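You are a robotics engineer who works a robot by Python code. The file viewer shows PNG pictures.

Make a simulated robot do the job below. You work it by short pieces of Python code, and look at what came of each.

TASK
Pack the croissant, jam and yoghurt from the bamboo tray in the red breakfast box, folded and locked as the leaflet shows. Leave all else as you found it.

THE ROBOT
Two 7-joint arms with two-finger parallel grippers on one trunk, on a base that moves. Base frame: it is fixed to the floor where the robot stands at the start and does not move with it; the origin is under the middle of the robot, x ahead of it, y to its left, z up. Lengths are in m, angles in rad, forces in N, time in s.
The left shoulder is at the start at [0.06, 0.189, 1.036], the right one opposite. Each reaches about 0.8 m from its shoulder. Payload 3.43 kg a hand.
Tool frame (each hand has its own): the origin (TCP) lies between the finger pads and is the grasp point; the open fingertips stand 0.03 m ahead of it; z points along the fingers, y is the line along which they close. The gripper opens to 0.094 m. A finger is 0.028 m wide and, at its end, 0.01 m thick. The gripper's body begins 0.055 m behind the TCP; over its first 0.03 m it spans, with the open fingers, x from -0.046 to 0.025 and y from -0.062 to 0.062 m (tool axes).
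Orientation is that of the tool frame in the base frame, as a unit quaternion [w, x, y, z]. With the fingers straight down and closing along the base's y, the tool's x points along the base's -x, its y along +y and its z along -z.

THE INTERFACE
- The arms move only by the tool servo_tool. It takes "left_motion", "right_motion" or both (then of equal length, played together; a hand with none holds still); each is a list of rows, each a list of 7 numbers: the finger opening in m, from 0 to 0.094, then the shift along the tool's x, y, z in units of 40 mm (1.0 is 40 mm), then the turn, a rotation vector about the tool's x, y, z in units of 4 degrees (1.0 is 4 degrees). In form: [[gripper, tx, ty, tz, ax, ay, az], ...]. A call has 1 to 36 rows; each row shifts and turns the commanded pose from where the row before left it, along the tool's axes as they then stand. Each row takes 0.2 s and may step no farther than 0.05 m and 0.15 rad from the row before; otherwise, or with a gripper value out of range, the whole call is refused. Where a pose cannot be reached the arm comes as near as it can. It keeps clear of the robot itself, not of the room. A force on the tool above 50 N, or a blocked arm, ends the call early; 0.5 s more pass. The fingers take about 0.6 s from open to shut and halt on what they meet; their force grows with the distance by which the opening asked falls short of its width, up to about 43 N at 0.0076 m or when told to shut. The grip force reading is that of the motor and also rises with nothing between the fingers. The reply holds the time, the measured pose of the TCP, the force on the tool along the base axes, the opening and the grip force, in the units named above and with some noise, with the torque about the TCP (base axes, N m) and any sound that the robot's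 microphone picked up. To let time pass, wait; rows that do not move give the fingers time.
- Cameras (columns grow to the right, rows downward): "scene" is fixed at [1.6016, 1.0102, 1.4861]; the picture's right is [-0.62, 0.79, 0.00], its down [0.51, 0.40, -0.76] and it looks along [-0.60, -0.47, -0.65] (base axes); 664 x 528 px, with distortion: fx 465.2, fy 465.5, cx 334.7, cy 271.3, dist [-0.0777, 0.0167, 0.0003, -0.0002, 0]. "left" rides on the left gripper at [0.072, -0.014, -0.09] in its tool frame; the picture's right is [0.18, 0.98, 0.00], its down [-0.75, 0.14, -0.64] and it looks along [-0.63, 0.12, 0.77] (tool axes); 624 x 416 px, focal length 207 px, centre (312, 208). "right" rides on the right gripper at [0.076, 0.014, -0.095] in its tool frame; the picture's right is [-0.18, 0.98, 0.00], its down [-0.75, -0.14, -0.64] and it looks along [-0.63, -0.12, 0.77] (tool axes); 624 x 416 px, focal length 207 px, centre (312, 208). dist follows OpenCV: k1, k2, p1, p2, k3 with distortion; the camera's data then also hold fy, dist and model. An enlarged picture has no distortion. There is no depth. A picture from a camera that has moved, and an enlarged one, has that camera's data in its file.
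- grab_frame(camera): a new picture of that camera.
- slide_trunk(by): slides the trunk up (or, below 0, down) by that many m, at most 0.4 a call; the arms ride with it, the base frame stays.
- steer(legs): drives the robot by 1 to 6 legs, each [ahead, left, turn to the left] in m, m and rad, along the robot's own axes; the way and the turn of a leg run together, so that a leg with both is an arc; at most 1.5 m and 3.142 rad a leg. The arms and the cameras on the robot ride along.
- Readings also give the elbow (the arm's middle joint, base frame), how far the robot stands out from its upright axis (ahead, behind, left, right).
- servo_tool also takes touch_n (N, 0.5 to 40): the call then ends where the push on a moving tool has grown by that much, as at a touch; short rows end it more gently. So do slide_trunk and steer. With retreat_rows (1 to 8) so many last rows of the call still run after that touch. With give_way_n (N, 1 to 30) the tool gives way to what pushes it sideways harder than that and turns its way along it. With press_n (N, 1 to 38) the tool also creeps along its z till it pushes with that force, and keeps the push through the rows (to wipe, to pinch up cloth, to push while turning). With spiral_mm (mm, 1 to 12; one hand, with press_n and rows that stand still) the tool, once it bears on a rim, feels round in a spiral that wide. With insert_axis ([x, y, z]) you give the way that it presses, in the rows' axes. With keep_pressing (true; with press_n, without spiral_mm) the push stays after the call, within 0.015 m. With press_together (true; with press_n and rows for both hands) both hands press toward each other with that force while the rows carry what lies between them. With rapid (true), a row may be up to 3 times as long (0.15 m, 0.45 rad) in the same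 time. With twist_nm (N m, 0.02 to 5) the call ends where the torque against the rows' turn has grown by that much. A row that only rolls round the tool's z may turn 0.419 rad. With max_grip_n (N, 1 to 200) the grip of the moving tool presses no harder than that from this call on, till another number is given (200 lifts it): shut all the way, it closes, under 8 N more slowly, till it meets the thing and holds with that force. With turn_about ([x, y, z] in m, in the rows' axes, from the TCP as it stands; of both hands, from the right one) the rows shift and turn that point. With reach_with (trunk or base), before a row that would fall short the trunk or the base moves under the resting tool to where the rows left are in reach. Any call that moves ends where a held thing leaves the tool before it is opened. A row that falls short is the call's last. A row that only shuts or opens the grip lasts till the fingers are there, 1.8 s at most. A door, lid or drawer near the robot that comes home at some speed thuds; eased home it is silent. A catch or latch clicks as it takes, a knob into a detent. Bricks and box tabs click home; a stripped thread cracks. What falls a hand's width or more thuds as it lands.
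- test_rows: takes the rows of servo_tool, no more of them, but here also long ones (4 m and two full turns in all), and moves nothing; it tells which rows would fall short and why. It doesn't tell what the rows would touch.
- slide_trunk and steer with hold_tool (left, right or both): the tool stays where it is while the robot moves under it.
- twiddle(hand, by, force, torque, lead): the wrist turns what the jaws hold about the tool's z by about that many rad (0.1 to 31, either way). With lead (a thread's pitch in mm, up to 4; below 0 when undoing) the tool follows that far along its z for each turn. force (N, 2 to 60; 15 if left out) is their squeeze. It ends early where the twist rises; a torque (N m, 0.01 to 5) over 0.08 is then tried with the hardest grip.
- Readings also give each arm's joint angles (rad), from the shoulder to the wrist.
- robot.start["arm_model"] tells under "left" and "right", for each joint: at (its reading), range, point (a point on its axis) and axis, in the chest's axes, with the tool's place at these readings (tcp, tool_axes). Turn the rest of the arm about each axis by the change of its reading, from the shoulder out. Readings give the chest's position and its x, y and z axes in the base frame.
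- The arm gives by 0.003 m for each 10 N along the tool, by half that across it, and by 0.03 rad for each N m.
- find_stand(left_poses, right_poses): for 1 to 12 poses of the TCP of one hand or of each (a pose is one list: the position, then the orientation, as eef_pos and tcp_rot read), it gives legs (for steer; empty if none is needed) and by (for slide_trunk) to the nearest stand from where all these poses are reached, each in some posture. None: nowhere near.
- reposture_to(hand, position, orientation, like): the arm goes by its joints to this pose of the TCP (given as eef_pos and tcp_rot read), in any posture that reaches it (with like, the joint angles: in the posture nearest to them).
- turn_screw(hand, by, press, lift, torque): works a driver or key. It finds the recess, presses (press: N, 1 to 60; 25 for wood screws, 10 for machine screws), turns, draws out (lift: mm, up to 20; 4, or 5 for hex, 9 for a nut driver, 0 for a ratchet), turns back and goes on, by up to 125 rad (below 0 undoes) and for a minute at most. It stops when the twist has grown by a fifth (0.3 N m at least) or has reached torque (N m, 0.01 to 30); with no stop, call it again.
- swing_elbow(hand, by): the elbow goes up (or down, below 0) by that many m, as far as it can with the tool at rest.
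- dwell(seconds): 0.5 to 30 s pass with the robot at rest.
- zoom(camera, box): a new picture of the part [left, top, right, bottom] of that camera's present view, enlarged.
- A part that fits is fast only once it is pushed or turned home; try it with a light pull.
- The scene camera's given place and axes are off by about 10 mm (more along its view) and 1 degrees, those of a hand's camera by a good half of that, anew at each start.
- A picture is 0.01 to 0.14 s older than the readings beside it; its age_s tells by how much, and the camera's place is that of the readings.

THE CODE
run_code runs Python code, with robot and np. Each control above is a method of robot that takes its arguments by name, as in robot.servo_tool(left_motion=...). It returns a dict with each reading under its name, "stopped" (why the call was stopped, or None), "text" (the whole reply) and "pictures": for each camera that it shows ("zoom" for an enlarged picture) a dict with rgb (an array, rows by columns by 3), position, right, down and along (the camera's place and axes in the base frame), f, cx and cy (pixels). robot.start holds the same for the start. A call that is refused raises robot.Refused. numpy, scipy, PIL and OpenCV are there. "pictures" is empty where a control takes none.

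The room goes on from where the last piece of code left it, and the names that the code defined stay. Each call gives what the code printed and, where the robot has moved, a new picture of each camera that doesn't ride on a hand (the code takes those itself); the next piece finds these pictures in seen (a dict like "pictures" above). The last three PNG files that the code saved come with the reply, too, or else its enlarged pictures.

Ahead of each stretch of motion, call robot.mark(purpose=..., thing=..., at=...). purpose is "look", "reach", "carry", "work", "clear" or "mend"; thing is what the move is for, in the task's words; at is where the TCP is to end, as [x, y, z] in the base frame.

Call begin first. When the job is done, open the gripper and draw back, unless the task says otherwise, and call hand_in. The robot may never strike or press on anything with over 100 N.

Request:
begin()

```text
The code runs in /workdir/runs/start0.
t: 0.0
left_eef_pos: [0.3967, 0.3601, 0.9624]
left_tcp_rot: [-0.001, 0.0, 1.0, -0.001]
left_contact_force: [-0.6, 0.2, -0.6]
left_moment: [-0.02, 0.01, -0.01]
left_width: 0.0941
left_grip_force: 0.1
left_joint angles: [0.473, 0.244, 0.255, 1.754, 0.0, 0.888, -0.473]
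left_elbow: [0.1908, 0.2534, 1.3134]
right_eef_pos: [0.3501, 0.0024, 1.0004]
right_tcp_rot: [-0.001, 0.0, 1.0, 0.0]
right_contact_force: [0.2, -0.2, 0.2]
right_moment: [-0.02, -0.01, 0.0]
right_width: 0.0941
right_grip_force: 0.1
right_joint angles: [-0.581, 0.133, 0.192, 1.855, 0.0, 0.96, 0.581]
right_elbow: [0.1459, -0.1277, 1.3364]
trunk travel left (down, up): [-0.608, 0.382]
robot x, y, heading: [0.0009, 0.0035, -0.001]
stands out: [0.449, 0.251, 0.423, 0.279]
chest position: [0.002, 0.0005, 1.0362]
chest axes: [[1.0, 0.0, -0.0011], [0.0, 1.0, -0.0009], [0.0011, 0.0009, 1.0]]
at 0 s; pictures: scene
```

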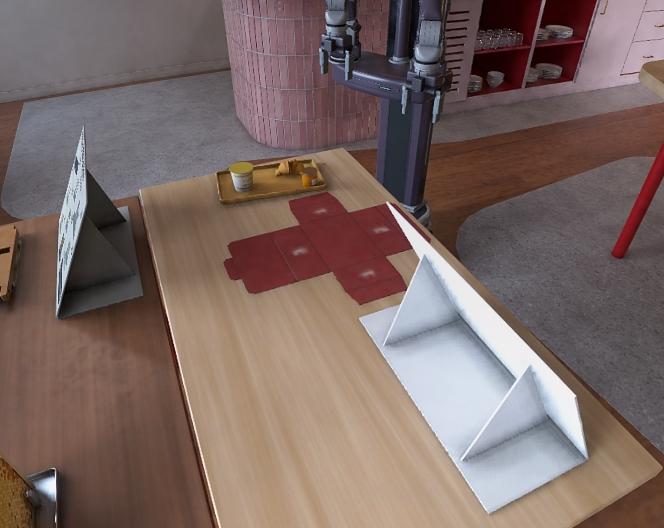

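```python
from PIL import Image
import json
def save(p,name):
    Image.fromarray(np.asarray(p['rgb']).astype(np.uint8)).save(name)
print(robot.start.keys())
print(robot.start['text'] if 'text' in robot.start else '')
l=robot.grab_frame(camera='left'); r=robot.grab_frame(camera='right')
print(l.keys())
for k,v in l['pictures'].items(): print(k,{a:b for a,b in v.items() if a!='rgb'})
for k,v in r['pictures'].items(): print(k,{a:b for a,b in v.items() if a!='rgb'})
save(l['pictures']['left'],'l.png'); save(r['pictures']['right'],'r.png')
z=robot.zoom(camera='scene',box=[200,130,450,330]); save(z['pictures']['zoom'],'z.png')
print({a:b for a,b in z['pictures']['zoom'].items() if a!='rgb'}, z['pictures']['zoom']['rgb'].shape)
print(robot.start['arm_model'])
```

```text
dict_keys(['stopped', 'text', 't', 'left_eef_pos', 'left_tcp_rot', 'left_contact_force', 'left_moment', 'left_width', 'left_grip_force', 'left_joint angles', 'left_elbow', 'right_eef_pos', 'right_tcp_rot', 'right_contact_force', 'right_moment', 'right_width', 'right_grip_force', 'right_joint angles', 'right_elbow', 'trunk travel left (down, up)', 'robot x, y, heading', 'stands out', 'chest position', 'chest axes', 'pictures', 'arm_model'])
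t: 0.0
left_eef_pos: [0.3967, 0.3601, 0.9624]
left_tcp_rot: [-0.001, 0.0, 1.0, -0.001]
left_contact_force: [-0.6, 0.2, -0.6]
left_moment: [-0.02, 0.01, -0.01]
left_width: 0.0941
left_grip_force: 0.1
left_joint angles: [0.473, 0.244, 0.255, 1.754, 0.0, 0.888, -0.473]
left_elbow: [0.1908, 0.2534, 1.3134]
right_eef_pos: [0.3501, 0.0024, 1.0004]
right_tcp_rot: [-0.001, 0.0, 1.0, 0.0]
right_contact_force: [0.2, -0.2, 0.2]
right_moment: [-0.02, -0.01, 0.0]
right_width: 0.0941
right_grip_force: 0.1
right_joint angles: [-0.581, 0.133, 0.192, 1.855, 0.0, 0.96, 0.581]
right_elbow: [0.1459, -0.1277, 1.3364]
trunk travel left (down, up): [-0.608, 0.382]
robot x, y, heading: [0.0009, 0.0035, -0.001]
stands out: [0.449, 0.251, 0.423, 0.279]
chest position: [0.002, 0.0005, 1.0362]
chest axes: [[1.0, 0.0, -0.0011], [0.0, 1.0, -0.0009], [0.0011, 0.0009, 1.0]]
dict_keys(['stopped', 'text', 'taken', 'pictures'])
left {'position': array([0.3242, 0.3486, 1.0551]), 'right': array([-0.1846,  0.9828, -0.001 ]), 'down': array([0.7537, 0.1423, 0.6417]), 'along': array([ 0.6307,  0.1177, -0.7671]), 'f': 207.2, 'cx': 312.0, 'cy': 208.0, 'age_s': 0.125}
right {'position': array([0.2736, 0.0144, 1.0962]), 'right': array([ 1.858e-01,  9.826e-01, -9.000e-04]), 'down': array([ 0.7551, -0.1421,  0.6401]), 'along': array([ 0.6288, -0.1197, -0.7683]), 'f': 207.2, 'cx': 312.0, 'cy': 208.0, 'age_s': 0.124}
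{'position': array([1.6016, 1.0102, 1.4861]), 'right': array([-0.6177,  0.7864,  0.    ]), 'down': array([ 0.5081,  0.3992, -0.7632]), 'along': array([-0.6002, -0.4715, -0.6462]), 'f': 1204.1, 'cx': 357.5, 'cy': 370.5, 'age_s': 0.11} (524, 664, 3)
{'left': {'at': [0.47246, 0.24382, 0.25517, 1.7544, -0.00017, 0.88837, -0.47246], 'range': [[-2.25147, 2.25147], [-0.31416, 2.70526], [-0.45379, 1.65806], [0.03491, 2.56563], [-2.86234, 2.86234], [-2.00713, 0.95993], [-3.00197, 3.00197]], 'point': [[0.059, 0.188, -0.0994], [0.0589, 0.1879, 0.0006], [0.0928, 0.2052, 0.1548], [0.1874, 0.2535, 0.2777], [0.2667, 0.294, 0.2502], [0.394, 0.3591, 0.1344], [0.394, 0.3592, 0.0644]], 'axis': [[-0.0011, -0.0009, 1.0], [-0.4551, 0.8905, 0.0003], [-0.4551, 0.8905, 0.0003], [-0.4551, 0.8905, 0.0003], [-0.6917, -0.3537, 0.6296], [-0.455, 0.8905, 0.0004], [-0.001, -0.0009, 1.0]], 'slides': [False, False, False, False, False, False, False], 'tcp': [0.3942, 0.3593, -0.0706], 'tool_axes': [[-1.0, 0.0001, -0.001], [0.0001, 1.0, 0.0009], [0.001, 0.0009, -1.0]]}, 'right': {'at': [-0.58207, 0.13299, 0.19268, 1.85598, -0.00017, 0.95993, 0.58189], 'range': [[-2.25147, 2.25147], [-0.31416, 2.70526], [-0.45379, 1.65806], [0.03491, 2.56563], [-2.86234, 2.86234], [-2.00713, 0.95993], [-3.00197, 3.00197]], 'point': [[0.059, -0.1897, -0.0997], [0.0589, -0.1898, 0.0003], [0.0763, -0.1783, 0.1577], [0.146, -0.1325, 0.2971], [0.2218, -0.0826, 0.276], [0.3478, 0.0004, 0.1708], [0.3479, 0.0004, 0.1008]], 'axis': [[0.0011, 0.0009, -1.0], [-0.5497, 0.8354, 0.0002], [-0.5497, 0.8354, 0.0002], [-0.5497, 0.8354, 0.0002], [0.685, 0.4509, -0.5723], [-0.5497, 0.8353, 0.0001], [0.0012, 0.0009, -1.0]], 'slides': [False, False, False, False, False, False, False], 'tcp': [0.3481, 0.0005, -0.0342], 'tool_axes': [[-1.0, -0.0001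, -0.0012], [-0.0001, 1.0, 0.0009], [0.0012, 0.0009, -1.0]]}}
at 0 s; pictures: l.png, r.png, z.png
```

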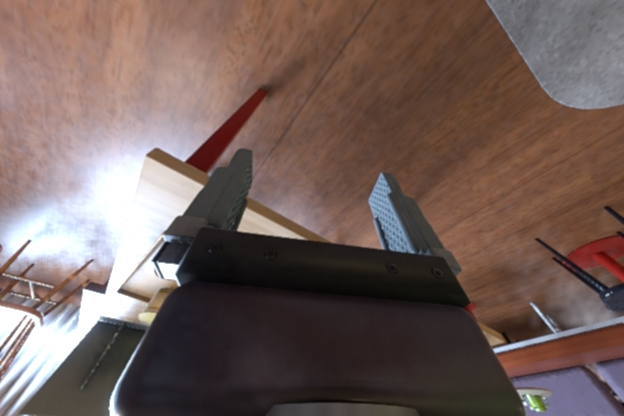

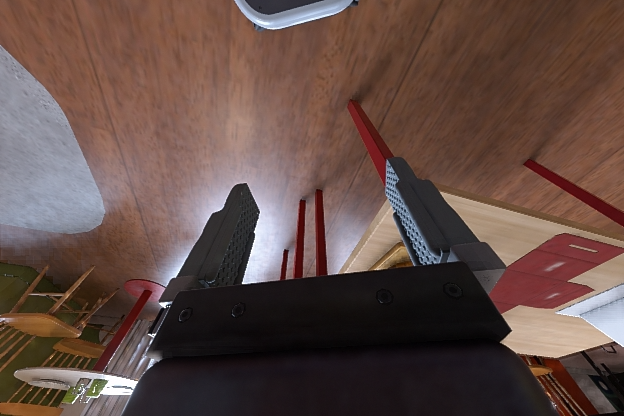

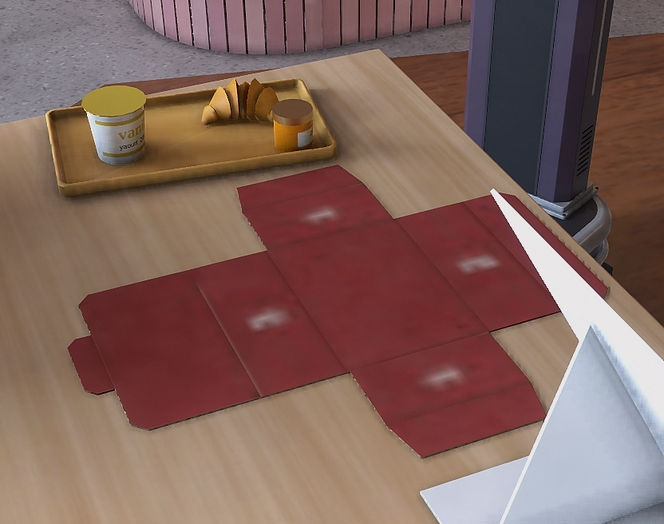

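```python
def zoom(cam,box,name):
    z=robot.zoom(camera=cam,box=box); p=z['pictures']['zoom']; save(p,name); return p
z1=zoom('scene',[215,215,345,315],'z1.png')
z2=zoom('scene',[315,180,445,315],'z2.png')
z3=zoom('right',[460,210,624,380],'z3.png')
print({a:b for a,b in robot.start['pictures']['scene'].items() if a!='rgb'})
```

```text
{'position': array([1.6016, 1.0102, 1.4861]), 'right': array([-0.6177,  0.7864,  0.    ]), 'down': array([ 0.5081,  0.3992, -0.7632]), 'along': array([-0.6002, -0.4715, -0.6462]), 'f': 465.2, 'cx': 334.7, 'cy': 271.3, 'fy': 465.5, 'dist': array([-0.0777,  0.0167,  0.0003, -0.0002,  0.    ]), 'model': 'radial', 'age_s': 0.11}
at 0 s; pictures: z1.png, z2.png, z3.png
```

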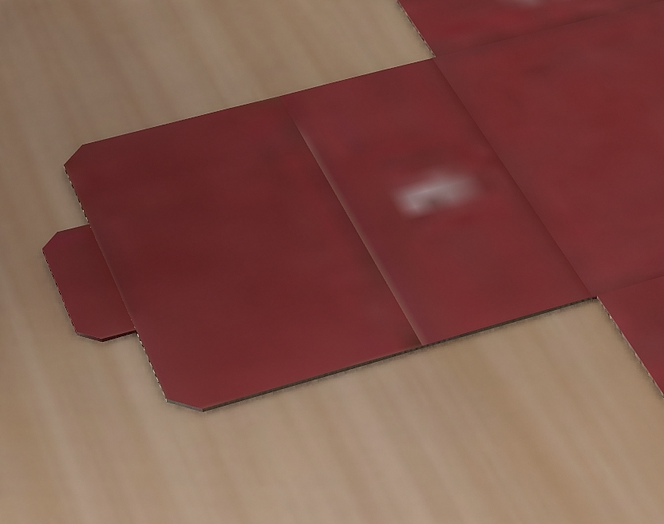

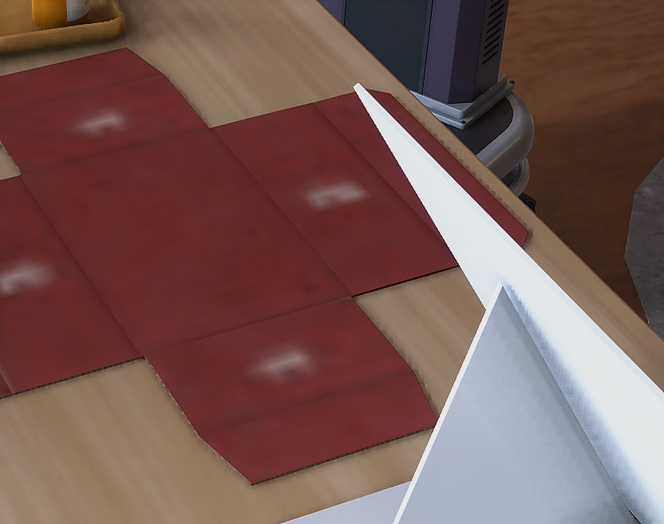

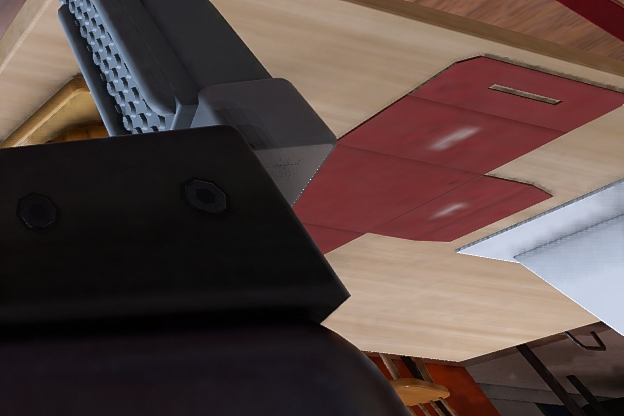

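```python
import cv2
from scipy.spatial.transform import Rotation as Rot
np.set_printoptions(precision=4,suppress=True)
def ray(p,u,v):
    if 'dist' in p and p.get('dist') is not None and np.any(np.asarray(p['dist'])!=0):
        K=np.array([[p['f'],0,p['cx']],[0,p.get('fy',p['f']),p['cy']],[0,0,1]])
        x,y=cv2.undistortPoints(np.array([[[u,v]]],float),K,np.asarray(p['dist'],float))[0,0]
    else:
        x=(u-p['cx'])/p['f']; y=(v-p['cy'])/p['f']
    d=np.array(p['along'])+x*np.array(p['right'])+y*np.array(p['down'])
    return np.array(p['position'],float),d/np.linalg.norm(d)
def onz(p,u,v,z):
    o,d=ray(p,u,v); return o+d*(z-o[2])/d[2]
def tri(*obs):
    A=np.zeros((3,3));b=np.zeros(3);rs=[]
    for p,u,v in obs:
        o,d=ray(p,u,v); M=np.eye(3)-np.outer(d,d); A+=M;b+=M@o; rs.append((o,M))
    X=np.linalg.solve(A,b); return X,[round(float(np.linalg.norm(M@(X-o))),4) for o,M in rs]
def proj(p,X):
    X=np.asarray(X,float)-p['position']; c=np.array([X@p['right'],X@p['down'],X@p['along']])
    if 'dist' in p and p.get('dist') is not None:
        K=np.array([[p['f'],0,p['cx']],[0,p.get('fy',p['f']),p['cy']],[0,0,1]])
        return cv2.projectPoints(c.reshape(1,3),np.zeros(3),np.zeros(3),K,np.asarray(p['dist'],float))[0].ravel()
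    return np.array([p['cx']+p['f']*c[0]/c[2],p['cy']+p['f']*c[1]/c[2]])
S0=robot.start['pictures']['scene']; L0=l['pictures']['left']; R0=r['pictures']['right']
Z0=z['pictures']['zoom']
# table corner
print('table corner',tri((Z0,380,49),(R0,396,170)),tri((Z0,380,49),(L0,153,148)),tri((L0,153,148),(R0,396,170)))
print('flap corner', tri((z2,436,429),(z3,553,195)), tri((z2,252,484),(z3,447,241)))
print('base corner', tri((z2,351,297),(z3,484,175)), tri((z2,145,357),(z3,365,232)))
print('stand corner', tri((Z0,420,491),(z3,456,251)))
```

```text
table corner (array([0.4525, 0.1265, 0.8023]), [0.014, 0.014]) (array([0.4705, 0.1652, 0.812 ]), [0.0086, 0.0086]) (array([0.4976, 0.1335, 0.7511]), [0.0031, 0.0031])
flap corner (array([0.9317, 0.6739, 0.8077]), [0.0068, 0.0068]) (array([1.03  , 0.6171, 0.808 ]), [0.0079, 0.0079])
base corner (array([0.8653, 0.5715, 0.8101]), [0.0083, 0.0083]) (array([0.9821, 0.5051, 0.8082]), [0.0082, 0.0082])
stand corner (array([1.0609, 0.6394, 0.8091]), [0.0062, 0.0062])
at 0 s; pictures: none, as the robot has not moved
```

```python
for zt in (0.78,0.80):
  print(zt)
  for n,(p,u,v) in dict(tc_near_right=(S0,343,149),tc_far_right=(S0,139,190),tc_near_left=(S0,662,468),faredge=(S0,217,527),
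    b1=(Z0,395,219),b2=(Z0,491,332),b3=(Z0,352,373),b4=(Z0,268,251),
    tabL=(z1,101,341),tabR=(z1,44,248),lidL=(z1,203,411),lidR=(z1,82,145),fl=(z2,528,235),
    st1=(S0,359,319),st2=(S0,489,513),st3=(S0,587,459),
    s2a=(S0,57,319),s2b=(S0,143,294),s2c=(S0,128,206),
    tray1=(Z0,64,196),tray2=(Z0,336,158),yog=(Z0,122,156),jam=(Z0,293,145),cro=(Z0,240,115)).items():
    print(n,onz(p,u,v,zt))
  for n,(p,u,v) in dict(Ltc=(L0,153,148),Le=(L0,330,241),Le2=(L0,490,330),Rtc=(R0,396,170),Re=(R0,624,228),Re2=(R0,341,273),Rfl=(z3,484,56),Rb2=(z3,484,175),Rb3=(z3,365,232),Rst=(z3,456,251)).items():
    print(n,onz(p,u,v,zt))
a=zoom('scene',[20,110,170,330],'z1.png')
b=zoom('scene',[340,180,664,528],'z2.png')
```

```text
0.78
tc_near_right [0.4174 0.1162 0.78  ]
tc_far_right [ 1.0121 -0.2043  0.78  ]
tc_near_left [1.0055 1.2162 0.78  ]
faredge [1.5014 0.7148 0.78  ]
b1 [0.7246 0.372  0.78  ]
b2 [0.8238 0.5593 0.78  ]
b3 [0.9516 0.4932 0.78  ]
b4 [0.8531 0.3052 0.78  ]
tabL [1.1142 0.3339 0.78  ]
tabR [1.0853 0.2629 0.78  ]
lidL [1.1183 0.4035 0.78  ]
lidR [1.0187 0.2158 0.78  ]
fl [0.6979 0.6132 0.78  ]
st1 [1.0359 0.6306 0.78  ]
st2 [1.2401 1.0171 0.78  ]
st3 [1.0636 1.1102 0.78  ]
s2a [1.4386 0.1238 0.78  ]
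s2b [1.274  0.2047 0.78  ]
s2c [ 1.0842 -0.1512  0.78  ]
tray1 [0.9117 0.0596 0.78  ]
tray2 [0.6645 0.2427 0.78  ]
yog [0.8129 0.0465 0.78  ]
jam [0.6724 0.1847 0.78  ]
cro [0.6571 0.0873 0.78  ]
Ltc [0.4843 0.1528 0.78  ]
Le [0.6281 0.442  0.78  ]
Le2 [0.9701 1.086  0.78  ]
Rtc [0.4755 0.1231 0.78  ]
Re [0.712  0.6157 0.78  ]
Re2 [ 0.7703 -0.0005  0.78  ]
Rfl [0.7064 0.5037 0.78  ]
Rb2 [0.9297 0.6198 0.78  ]
Rb3 [1.0582 0.5469 0.78  ]
Rst [1.1438 0.6965 0.78  ]
0.8
tc_near_right [0.451  0.1415 0.8   ]
tc_far_right [ 1.0288 -0.1699  0.8   ]
tc_near_left [1.0224 1.2104 0.8   ]
faredge [1.5043 0.7231 0.8   ]
b1 [0.7494 0.3901 0.8   ]
b2 [0.8458 0.5721 0.8   ]
b3 [0.97   0.5079 0.8   ]
b4 [0.8743 0.3252 0.8   ]
tabL [1.128  0.3531 0.8   ]
tabR [1.0999 0.2841 0.8   ]
lidL [1.132  0.4207 0.8   ]
lidR [1.0352 0.2383 0.8   ]
fl [0.7235 0.6244 0.8   ]
st1 [1.052  0.6414 0.8   ]
st2 [1.2503 1.0169 0.8   ]
st3 [1.0788 1.1074 0.8   ]
s2a [1.4432 0.1489 0.8   ]
s2b [1.2833 0.2275 0.8   ]
s2c [ 1.0989 -0.1183  0.8   ]
tray1 [0.9313 0.0865 0.8   ]
tray2 [0.6911 0.2644 0.8   ]
yog [0.8353 0.0738 0.8   ]
jam [0.6987 0.2081 0.8   ]
cro [0.6839 0.1134 0.8   ]
Ltc [0.4727 0.167  0.8   ]
Le [0.606  0.4352 0.8   ]
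Le2 [0.9231 1.0324 0.8   ]
Rtc [0.4627 0.1163 0.8   ]
Re [0.6843 0.5777 0.8   ]
Re2 [0.7389 0.0004 0.8   ]
Rfl [0.6791 0.4727 0.8   ]
Rb2 [0.8882 0.5815 0.8   ]
Rb3 [1.0086 0.5132 0.8   ]
Rst [1.0887 0.6534 0.8   ]
at 0 s; pictures: z1.png, z2.png
```

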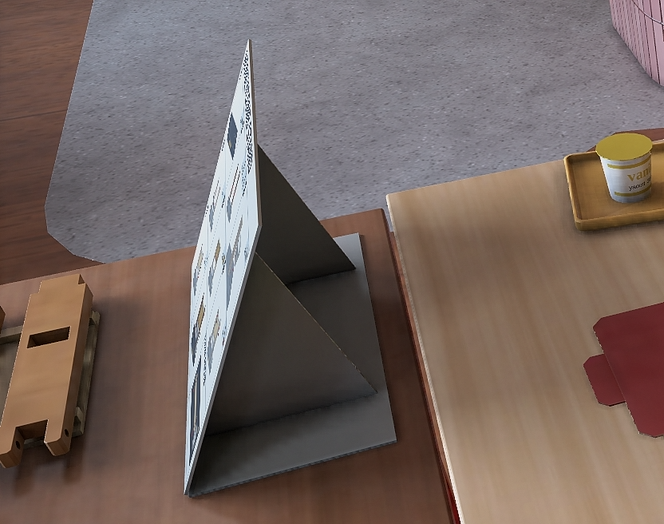

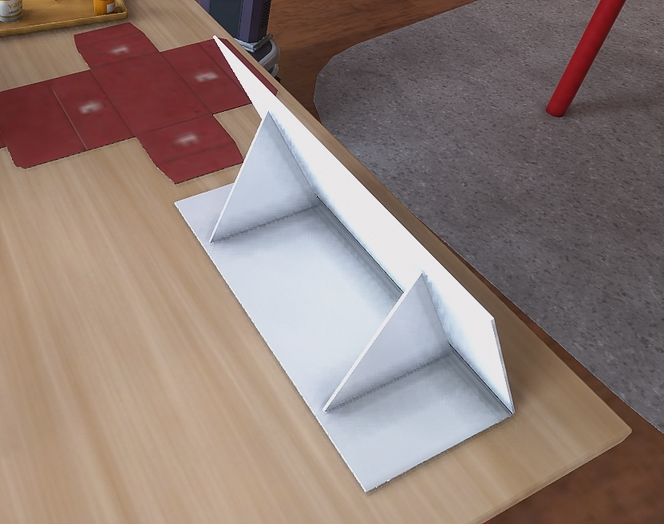

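```python
a=zoom('scene',[290,0,490,160],'z1.png')
b=zoom('scene',[340,120,500,280],'z2.png')
ZT=0.808
n_=np.array([0.883,-0.47,0]);t_=np.array([0.47,0.883,0])
def uv(X): return np.array([X@n_,X@t_,X[2]])
for nm,(p,u,v,zz) in dict(leg1=(L0,263,90,0),leg1R=(R0,354,101,0),leg2R=(R0,527,161,0),basefront=(R0,290,28,0.05),pole=(S0,620,255,0)).items():
    X=onz(p,u,v,zz);print(nm,X,uv(X))
for n,(p,u,v) in dict(tc_near_right=(S0,343,149),tc_far_right=(S0,139,190),tc_near_left=(S0,662,468),faredge=(S0,217,527),
    b1=(Z0,395,219),b2=(Z0,491,332),b3=(Z0,352,373),b4=(Z0,268,251),
    tabL=(z1,101,341),tabR=(z1,44,248),lidL=(z1,203,411),lidR=(z1,82,145),fl=(z2,528,235),
    st1=(S0,359,319),st2=(S0,489,513),st3=(S0,587,459),
    tray1=(Z0,64,196),tray2=(Z0,336,158),yog=(Z0,122,156),jam=(Z0,293,145),cro=(Z0,240,115)).items():
    print(n,uv(onz(p,u,v,ZT)))
for n,(p,u,v) in dict(Ltc=(L0,153,148),Le=(L0,330,241),Le2=(L0,490,330),Rtc=(R0,396,170),Re=(R0,624,228),Re2=(R0,341,273),Rfl=(z3,484,56),Rb2=(z3,484,175),Rb3=(z3,365,232),Rst=(z3,456,251)).items():
    print(n,uv(onz(p,u,v,ZT)))
```

```text
leg1 [0.5526 0.1662 0.    ] [0.4098 0.4065 0.    ]
leg1R [0.5494 0.1669 0.    ] [0.4067 0.4056 0.    ]
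leg2R [1.0532 1.1318 0.    ] [0.398  1.4944 0.    ]
basefront [ 0.2365 -0.0651  0.05  ] [0.2394 0.0537 0.05  ]
pole [-0.8216  1.0358  0.    ] [-1.2123  0.5285  0.    ]
tc_near_right [0.3388 0.3522 0.808 ]
tc_far_right [0.9877 0.3488 0.808 ]
tc_near_left [0.3409 1.5504 0.808 ]
faredge [0.9878 1.349  0.808 ]
b1 [0.4837 0.7077 0.808 ]
b2 [0.4834 0.9113 0.808 ]
b3 [0.6216 0.913  0.808 ]
b4 [0.6229 0.7091 0.808 ]
tabL [0.8313 0.8513 0.808 ]
tabR [0.8389 0.778  0.808 ]
lidL [0.8034 0.9122 0.808 ]
lidR [0.8037 0.708  0.808 ]
fl [0.3523 0.9002 0.808 ]
st1 [0.6311 1.0676 0.808 ]
st2 [0.6297 1.4874 0.808 ]
st3 [0.438  1.4867 0.808 ]
tray1 [0.7835 0.5273 0.808 ]
tray2 [0.4912 0.571  0.808 ]
yog [0.7056 0.4715 0.808 ]
jam [0.5241 0.5253 0.808 ]
cro [0.5551 0.4358 0.808 ]
Ltc [0.3321 0.3725 0.808 ]
Le [0.3241 0.6626 0.808 ]
Le2 [0.3233 1.3177 0.808 ]
Rtc [0.3507 0.3153 0.808 ]
Re [0.3301 0.8131 0.808 ]
Re2 [0.641  0.3421 0.808 ]
Rfl [0.3736 0.7205 0.808 ]
Rb2 [0.5035 0.9096 0.808 ]
Rb3 [0.6382 0.906  0.808 ]
Rst [0.643 1.063 0.808]
at 0 s; pictures: z1.png, z2.png
```

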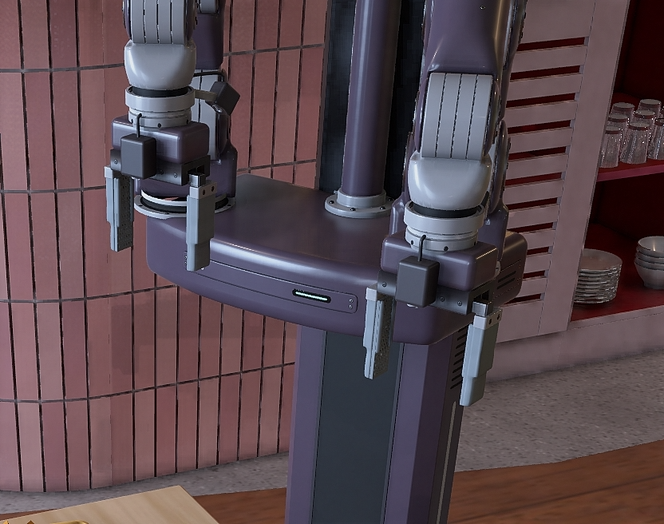

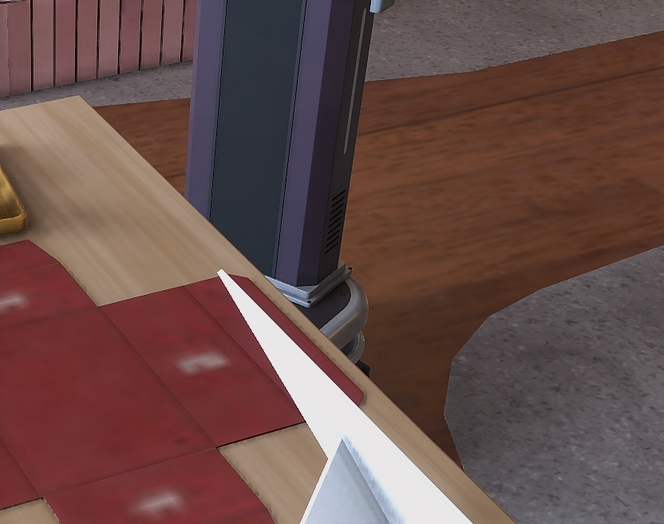

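```python
TH=-0.489
RT=Rot.from_euler('z',TH).as_matrix()   # table frame -> base frame
def W(p): return RT@np.asarray(p,float)
def T(p): return RT.T@np.asarray(p,float)
RD=np.diag([-1.,1,-1])
def Rx(a): return Rot.from_euler('x',a,degrees=True).as_matrix()
def Ry(a): return Rot.from_euler('y',a,degrees=True).as_matrix()
def Rz(a): return Rot.from_euler('z',a,degrees=True).as_matrix()
def q2R(q): return Rot.from_quat([q[1],q[2],q[3],q[0]]).as_matrix()
def R2q(R):
    q=Rot.from_matrix(R).as_quat(); return [float(q[3]),float(q[0]),float(q[1]),float(q[2])]
ST=dict(robot.start)
def upd(r):
    for k,v in r.items():
        if k not in('pictures',): ST[k]=v
    return r
def pose(h):  # in table frame
    return T(ST[h+'_eef_pos']), RT.T@q2R(ST[h+'_tcp_rot'])
def rows_from(p0,R0,pts):
    rows=[]
    for p,R,g in pts:
        d=R0.T@(p-p0)/0.04; a=Rot.from_matrix(R0.T@R).as_rotvec()/np.radians(4)
        rows.append([float(np.clip(g,0,0.094))]+[float(x) for x in d]+[float(x) for x in a]); p0,R0=p,R
    return rows
def interp(p0,R0,g0,wps,step=0.04,astep=0.13):
    pts=[]
    for w in wps:
        p,R,g=w[:3]; p=np.asarray(p,float)
        R=R0 if R is None else R; g=g0 if g is None else g
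        st=w[3] if len(w)>3 else step
        rv=Rot.from_matrix(R0.T@R).as_rotvec()
        n=max(1,int(np.ceil(max(np.linalg.norm(p-p0)/st,np.linalg.norm(rv)/astep)-1e-6)))
        for i in range(1,n+1):
            s=i/n; pts.append((p0+(p-p0)*s,R0@Rot.from_rotvec(rv*s).as_matrix(),g0+(g-g0)*s))
        p0,R0,g0=p,R,g
    return pts
G={'left':0.094,'right':0.094}
def mk(h,wps,**k):
    p0,R0=pose(h); return rows_from(p0,R0,interp(p0,R0,G[h],wps,**k))
def show(hs=('left','right')):
    for h in hs:
        p,R=pose(h); print(h,'p',p,'z',R[:,2].round(3),'y',R[:,1].round(3),'F',T(ST[h+'_contact_force']).round(1),'w',ST[h+'_width'],'gf',ST[h+'_grip_force'],'q',ST[h+'_joint angles'],'elb',T(ST[h+'_elbow']).round(3))
    b=ST['robot x, y, heading']; print('t',ST['t'],'base',T([b[0],b[1],0])[:2],round(b[2]-TH,4),'chest z',ST['chest position'][2],'stopped',ST['stopped'])
def pad(a,b):
    n=max(len(a),len(b))
    f=lambda r:r+[[r[-1][0],0,0,0,0,0,0]]*(n-len(r))
    return f(a),f(b)
def run(left=None,right=None,quiet=False,**kw):
    if left is not None and right is not None: left,right=pad(left,right)
    a={}
    if left is not None: a['left_motion']=left
    if right is not None: a['right_motion']=right
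    r=upd(robot.servo_tool(**a,**kw))
    if left is not None: G['left']=left[-1][0]
    if right is not None: G['right']=right[-1][0]
    if not quiet: show([h for h,x in(('left',left),('right',right)) if x is not None])
    for ln in r['text'].split('\n'):
        if not any(ln.startswith(s) for s in('t:','left_','right_','trunk travel','robot x','stands out','chest')): print('  >>',ln)
    return r
def test(left=None,right=None):
    if left is not None and right is not None: left,right=pad(left,right)
    a={}
    if left is not None: a['left_motion']=left
    if right is not None: a['right_motion']=right
    print(robot.test_rows(**a)['text'])
def mark(purpose,thing,at): robot.mark(purpose=purpose,thing=thing,at=[float(x) for x in W(at)])
def snap(cam,name=None):
    p=robot.grab_frame(camera=cam)['pictures'][cam]
    if name: save(p,name)
    return p
def leg_to(u,v,h):
    b=ST['robot x, y, heading']; d=W([u,v,0])[:2]-np.array(b[:2]); th=TH+h-b[2]
    c,s=np.cos(b[2]),np.sin(b[2]); d=np.array([c*d[0]+s*d[1],-s*d[0]+c*d[1]])
    if abs(th)>1e-4:
        M=np.array([[np.sin(th),-(1-np.cos(th))],[1-np.cos(th),np.sin(th)]])/th; d=np.linalg.solve(M,d)
    return [float(d[0]),float(d[1]),float(th)]
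o,d=ray(S0,388,203); o=T(o);d=T(d); print('leaflet top corner',o+d*(1.067-o[1])/d[1])
rw=mk('left',[(T([0.40,0.33,1.15]),RT.T@Rz(28)@Ry(-55)@RD,0.094)])
print(len(rw)); test(left=rw)
print(leg_to(-0.12,0.62,0))
```

```text
leaflet top corner [0.5863 1.067  1.069 ]
9
every row is in reach
[0.033646527981976856, 0.6332768886337087, -0.488]
at 0 s; pictures: scene
```

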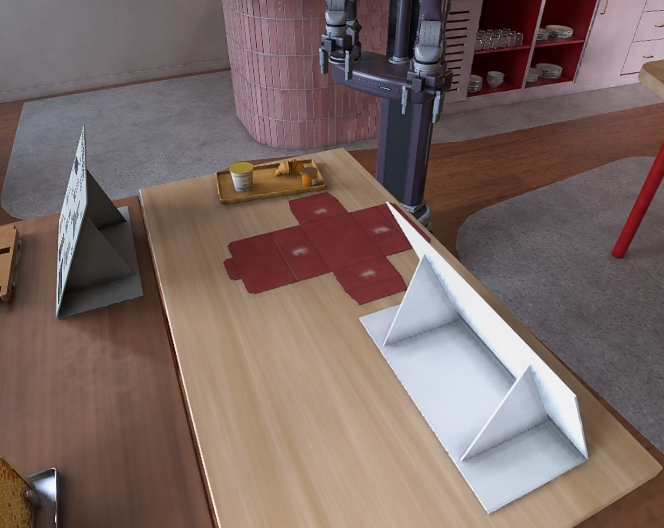

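```python
tp=T([0.40,0.33,1.13])
mark('look','leaflet',tp)
run(left=mk('left',[(tp,RT.T@Rz(28)@Ry(-47)@RD,0.094)]))
mark('look','leaflet',[0.28,1.03,1.13])
upd(robot.steer(legs=[leg_to(-0.12,0.70,0)])); show()
L1=snap('left','l.png'); R1=snap('right','r.png')
```

```text
left p [0.1964 0.4786 1.1324] z [ 0.407  0.609 -0.681] y [-0.828  0.56   0.006] F [-0.5 -1.  -0.1] w 0.0941 gf 0.0 q [0.332, -0.332, 0.154, 2.166, -0.344, 0.354, 0.426] elb [-0.065  0.158  1.351]
t 2.1 base [-0.0008  0.0035] 0.488 chest z 1.0374 stopped None
  >> left joints allow a turn about the tool's z of: [3.491, -2.443]
left p [0.2906 1.0143 1.1308] z [ 0.652  0.335 -0.68 ] y [-0.454  0.891  0.004] F [ 0.2 -0.2 -0.3] w 0.0941 gf 0.0 q [0.328, -0.33, 0.154, 2.164, -0.344, 0.356, 0.424] elb [-0.093  0.863  1.348]
right p [0.2381 0.6858 1.0011] z [-0.001 -0.002 -1.   ] y [ 0.014  1.    -0.002] F [ 0.5 -0.2 -0.4] w 0.0941 gf 0.0 q [-0.579, 0.093, 0.274, 1.812, 0.0, 0.963, 0.579] elb [0.035 0.553 1.334]
t 5.8 base [-0.1131  0.6889] -0.015 chest z 1.0372 stopped None
at 6 s; pictures: scene, l.png, r.png
```

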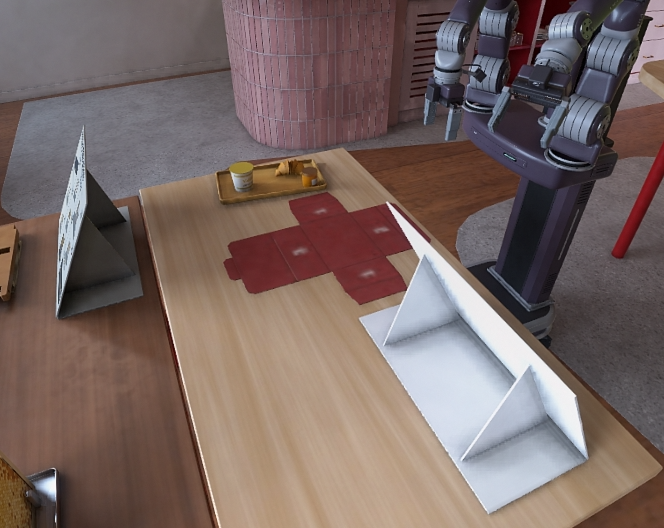

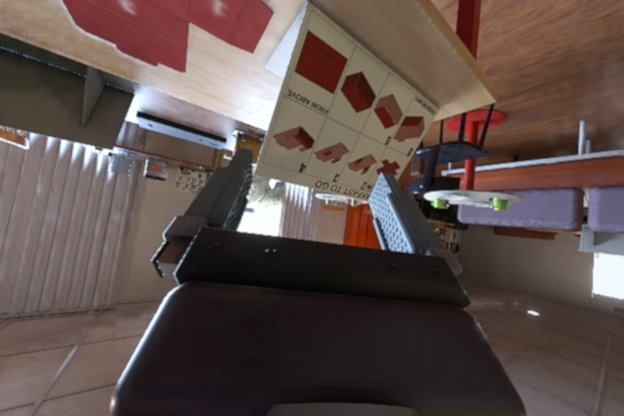

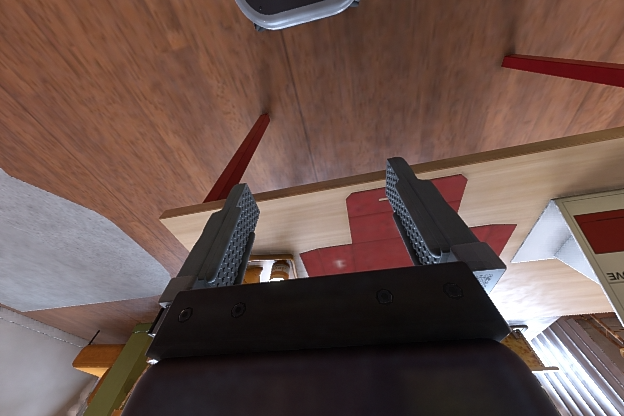

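```python
def rect_view(ps,O,ex,ey,w,h,s):
    # plane picture: O top-left (table frame), ex right, ey down
    xs,ys=np.meshgrid(np.arange(int(w*s))/s,np.arange(int(h*s))/s)
    P=(np.asarray(O)[None,None]+xs[...,None]*np.asarray(ex)+ys[...,None]*np.asarray(ey))@RT.T
    out=np.zeros(P.shape,np.uint8)
    for p in ps:
        X=P-p['position']; c=np.stack([X@p['right'],X@p['down'],X@p['along']],-1)
        u=p['cx']+p['f']*c[...,0]/c[...,2]; v=p['cy']+p['f']*c[...,1]/c[...,2]
        im=cv2.remap(np.asarray(p['rgb']).astype(np.uint8),u.astype(np.float32),v.astype(np.float32),cv2.INTER_CUBIC)
        H_,W_=p['rgb'].shape[:2]; m=(u>1)&(v>1)&(u<W_-2)&(v<H_-2)&(c[...,2]>0)
        out[m]=im[m]
    return out
def zm(cam,box): return robot.zoom(camera=cam,box=box)['pictures']['zoom']
ps=[zm('left',[200,0,500,200])]+[zm('left',[x,y,x+105,y+70]) for x in(250,345) for y in(0,65,130)]
ey=np.array([0.438-0.586,0,0.81-1.069]); ey/=np.linalg.norm(ey)
im=rect_view(ps,np.array([0.586,1.52,1.069])-0.03*ey,[0,-1,0],ey,0.49,0.36,2600)
Image.fromarray(im).save('leaf.png')
```

```text
at 6 s; pictures: leaf.png
```

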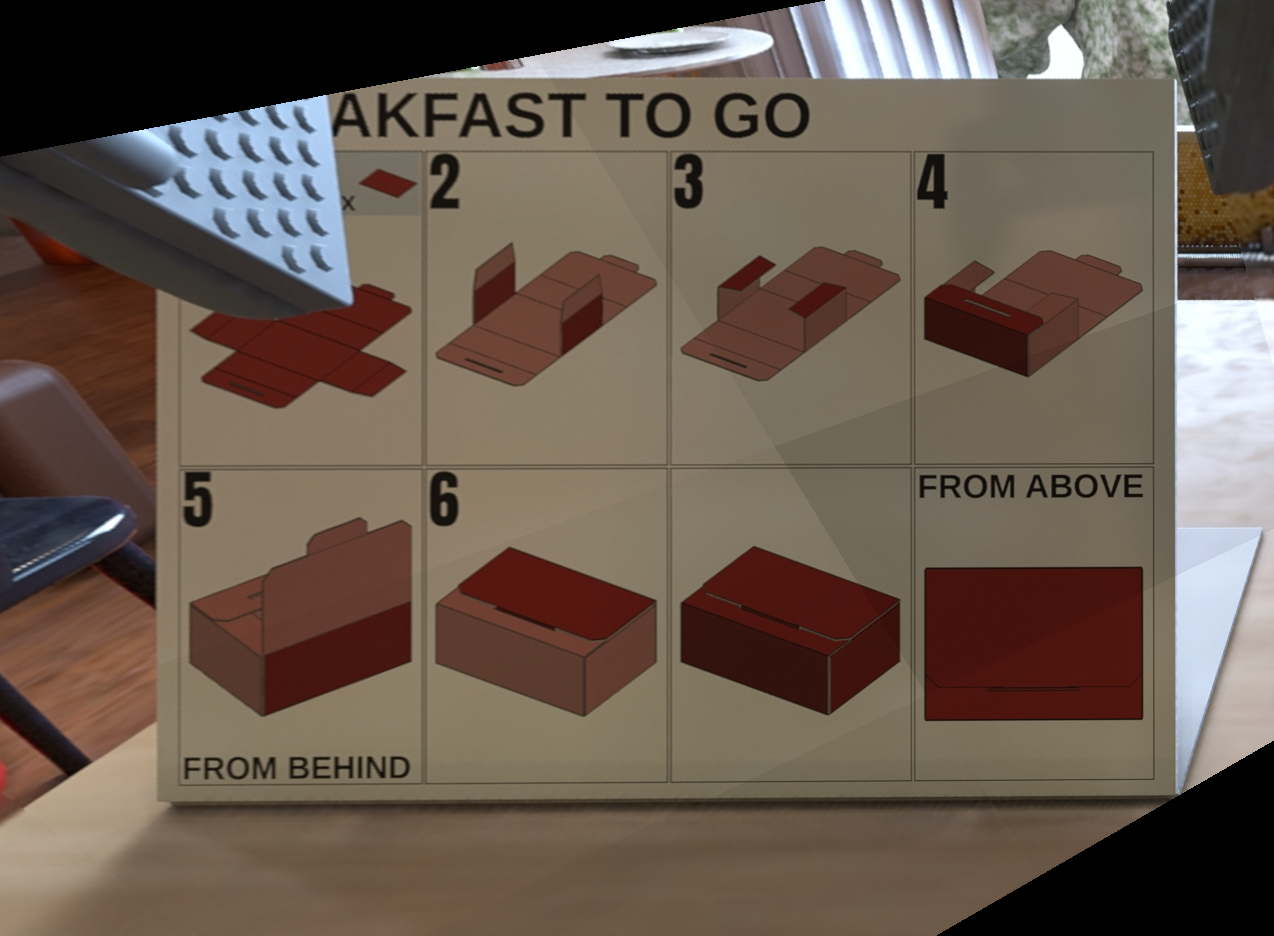

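```python
def rot180(p,name): Image.fromarray(np.asarray(p['rgb']).astype(np.uint8)[::-1,::-1]).save(name)
ps=[zm('left',[x,y,x+60,y+40]) for x in range(255,440,55) for y in range(10,190,36)]
im=rect_view(ps,np.array([0.586,1.40,1.069])+0.03*ey,[0,-1,0],ey,0.34,0.27,4200)
Image.fromarray(im).save('leaf.png')
a=zm('left',[0,0,290,100]); rot180(a,'a.png')
b=zm('right',[290,160,530,300]); rot180(b,'b.png')
```

```text
at 6 s; pictures: leaf.png, a.png, b.png
```

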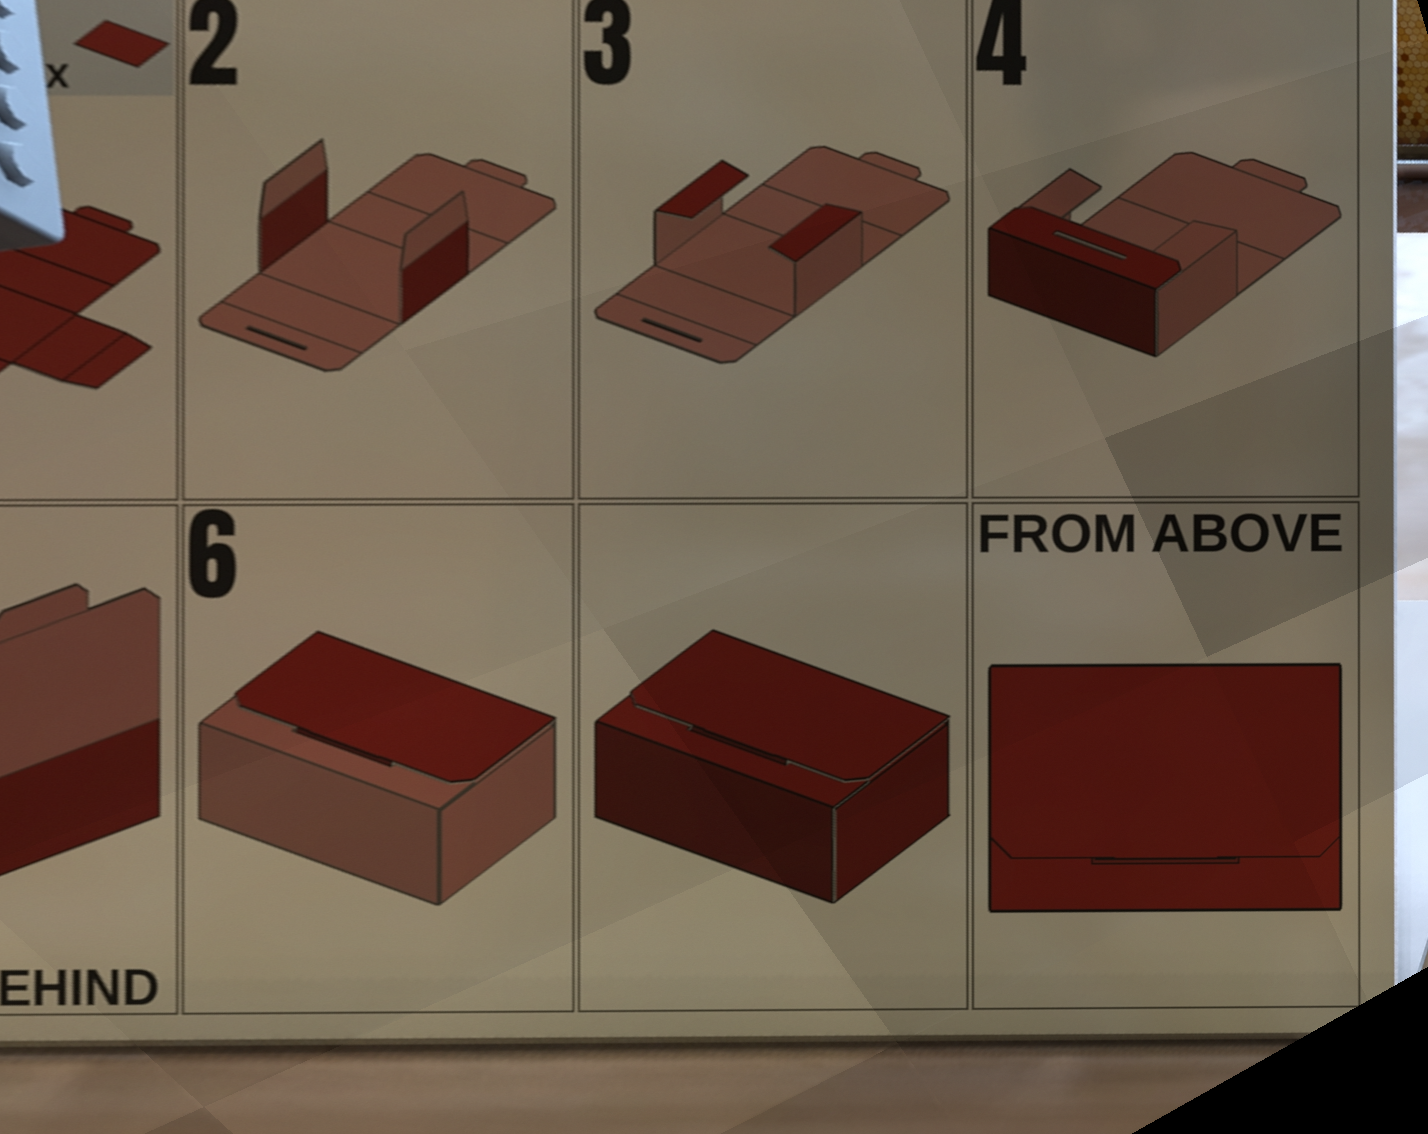

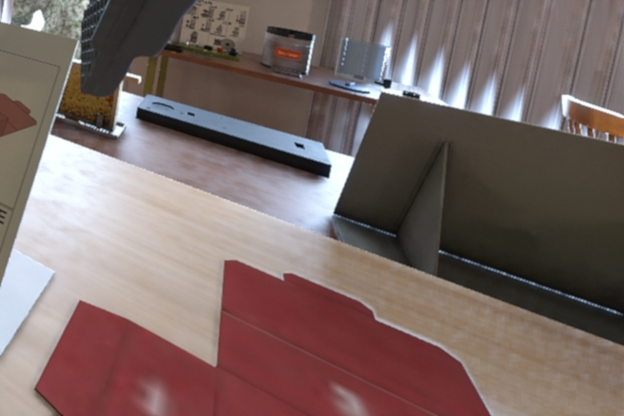

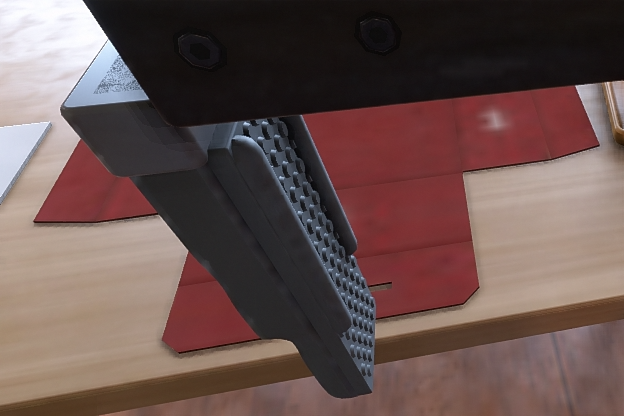

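```python
def big(p,name,flip=False,s=2):
    a=np.asarray(p['rgb']).astype(np.uint8)
    if flip: a=a[::-1,::-1]
    Image.fromarray(cv2.resize(a,None,fx=s,fy=s,interpolation=cv2.INTER_CUBIC)).save(name)
a=zm('scene',[325,245,425,315]); big(a,'a.png')
b=zm('right',[425,165,525,260]); big(b,'b.png',True)
c=zm('right',[290,185,394,285]); big(c,'c.png',True)
```

```text
at 6 s; pictures: a.png, b.png, c.png
```

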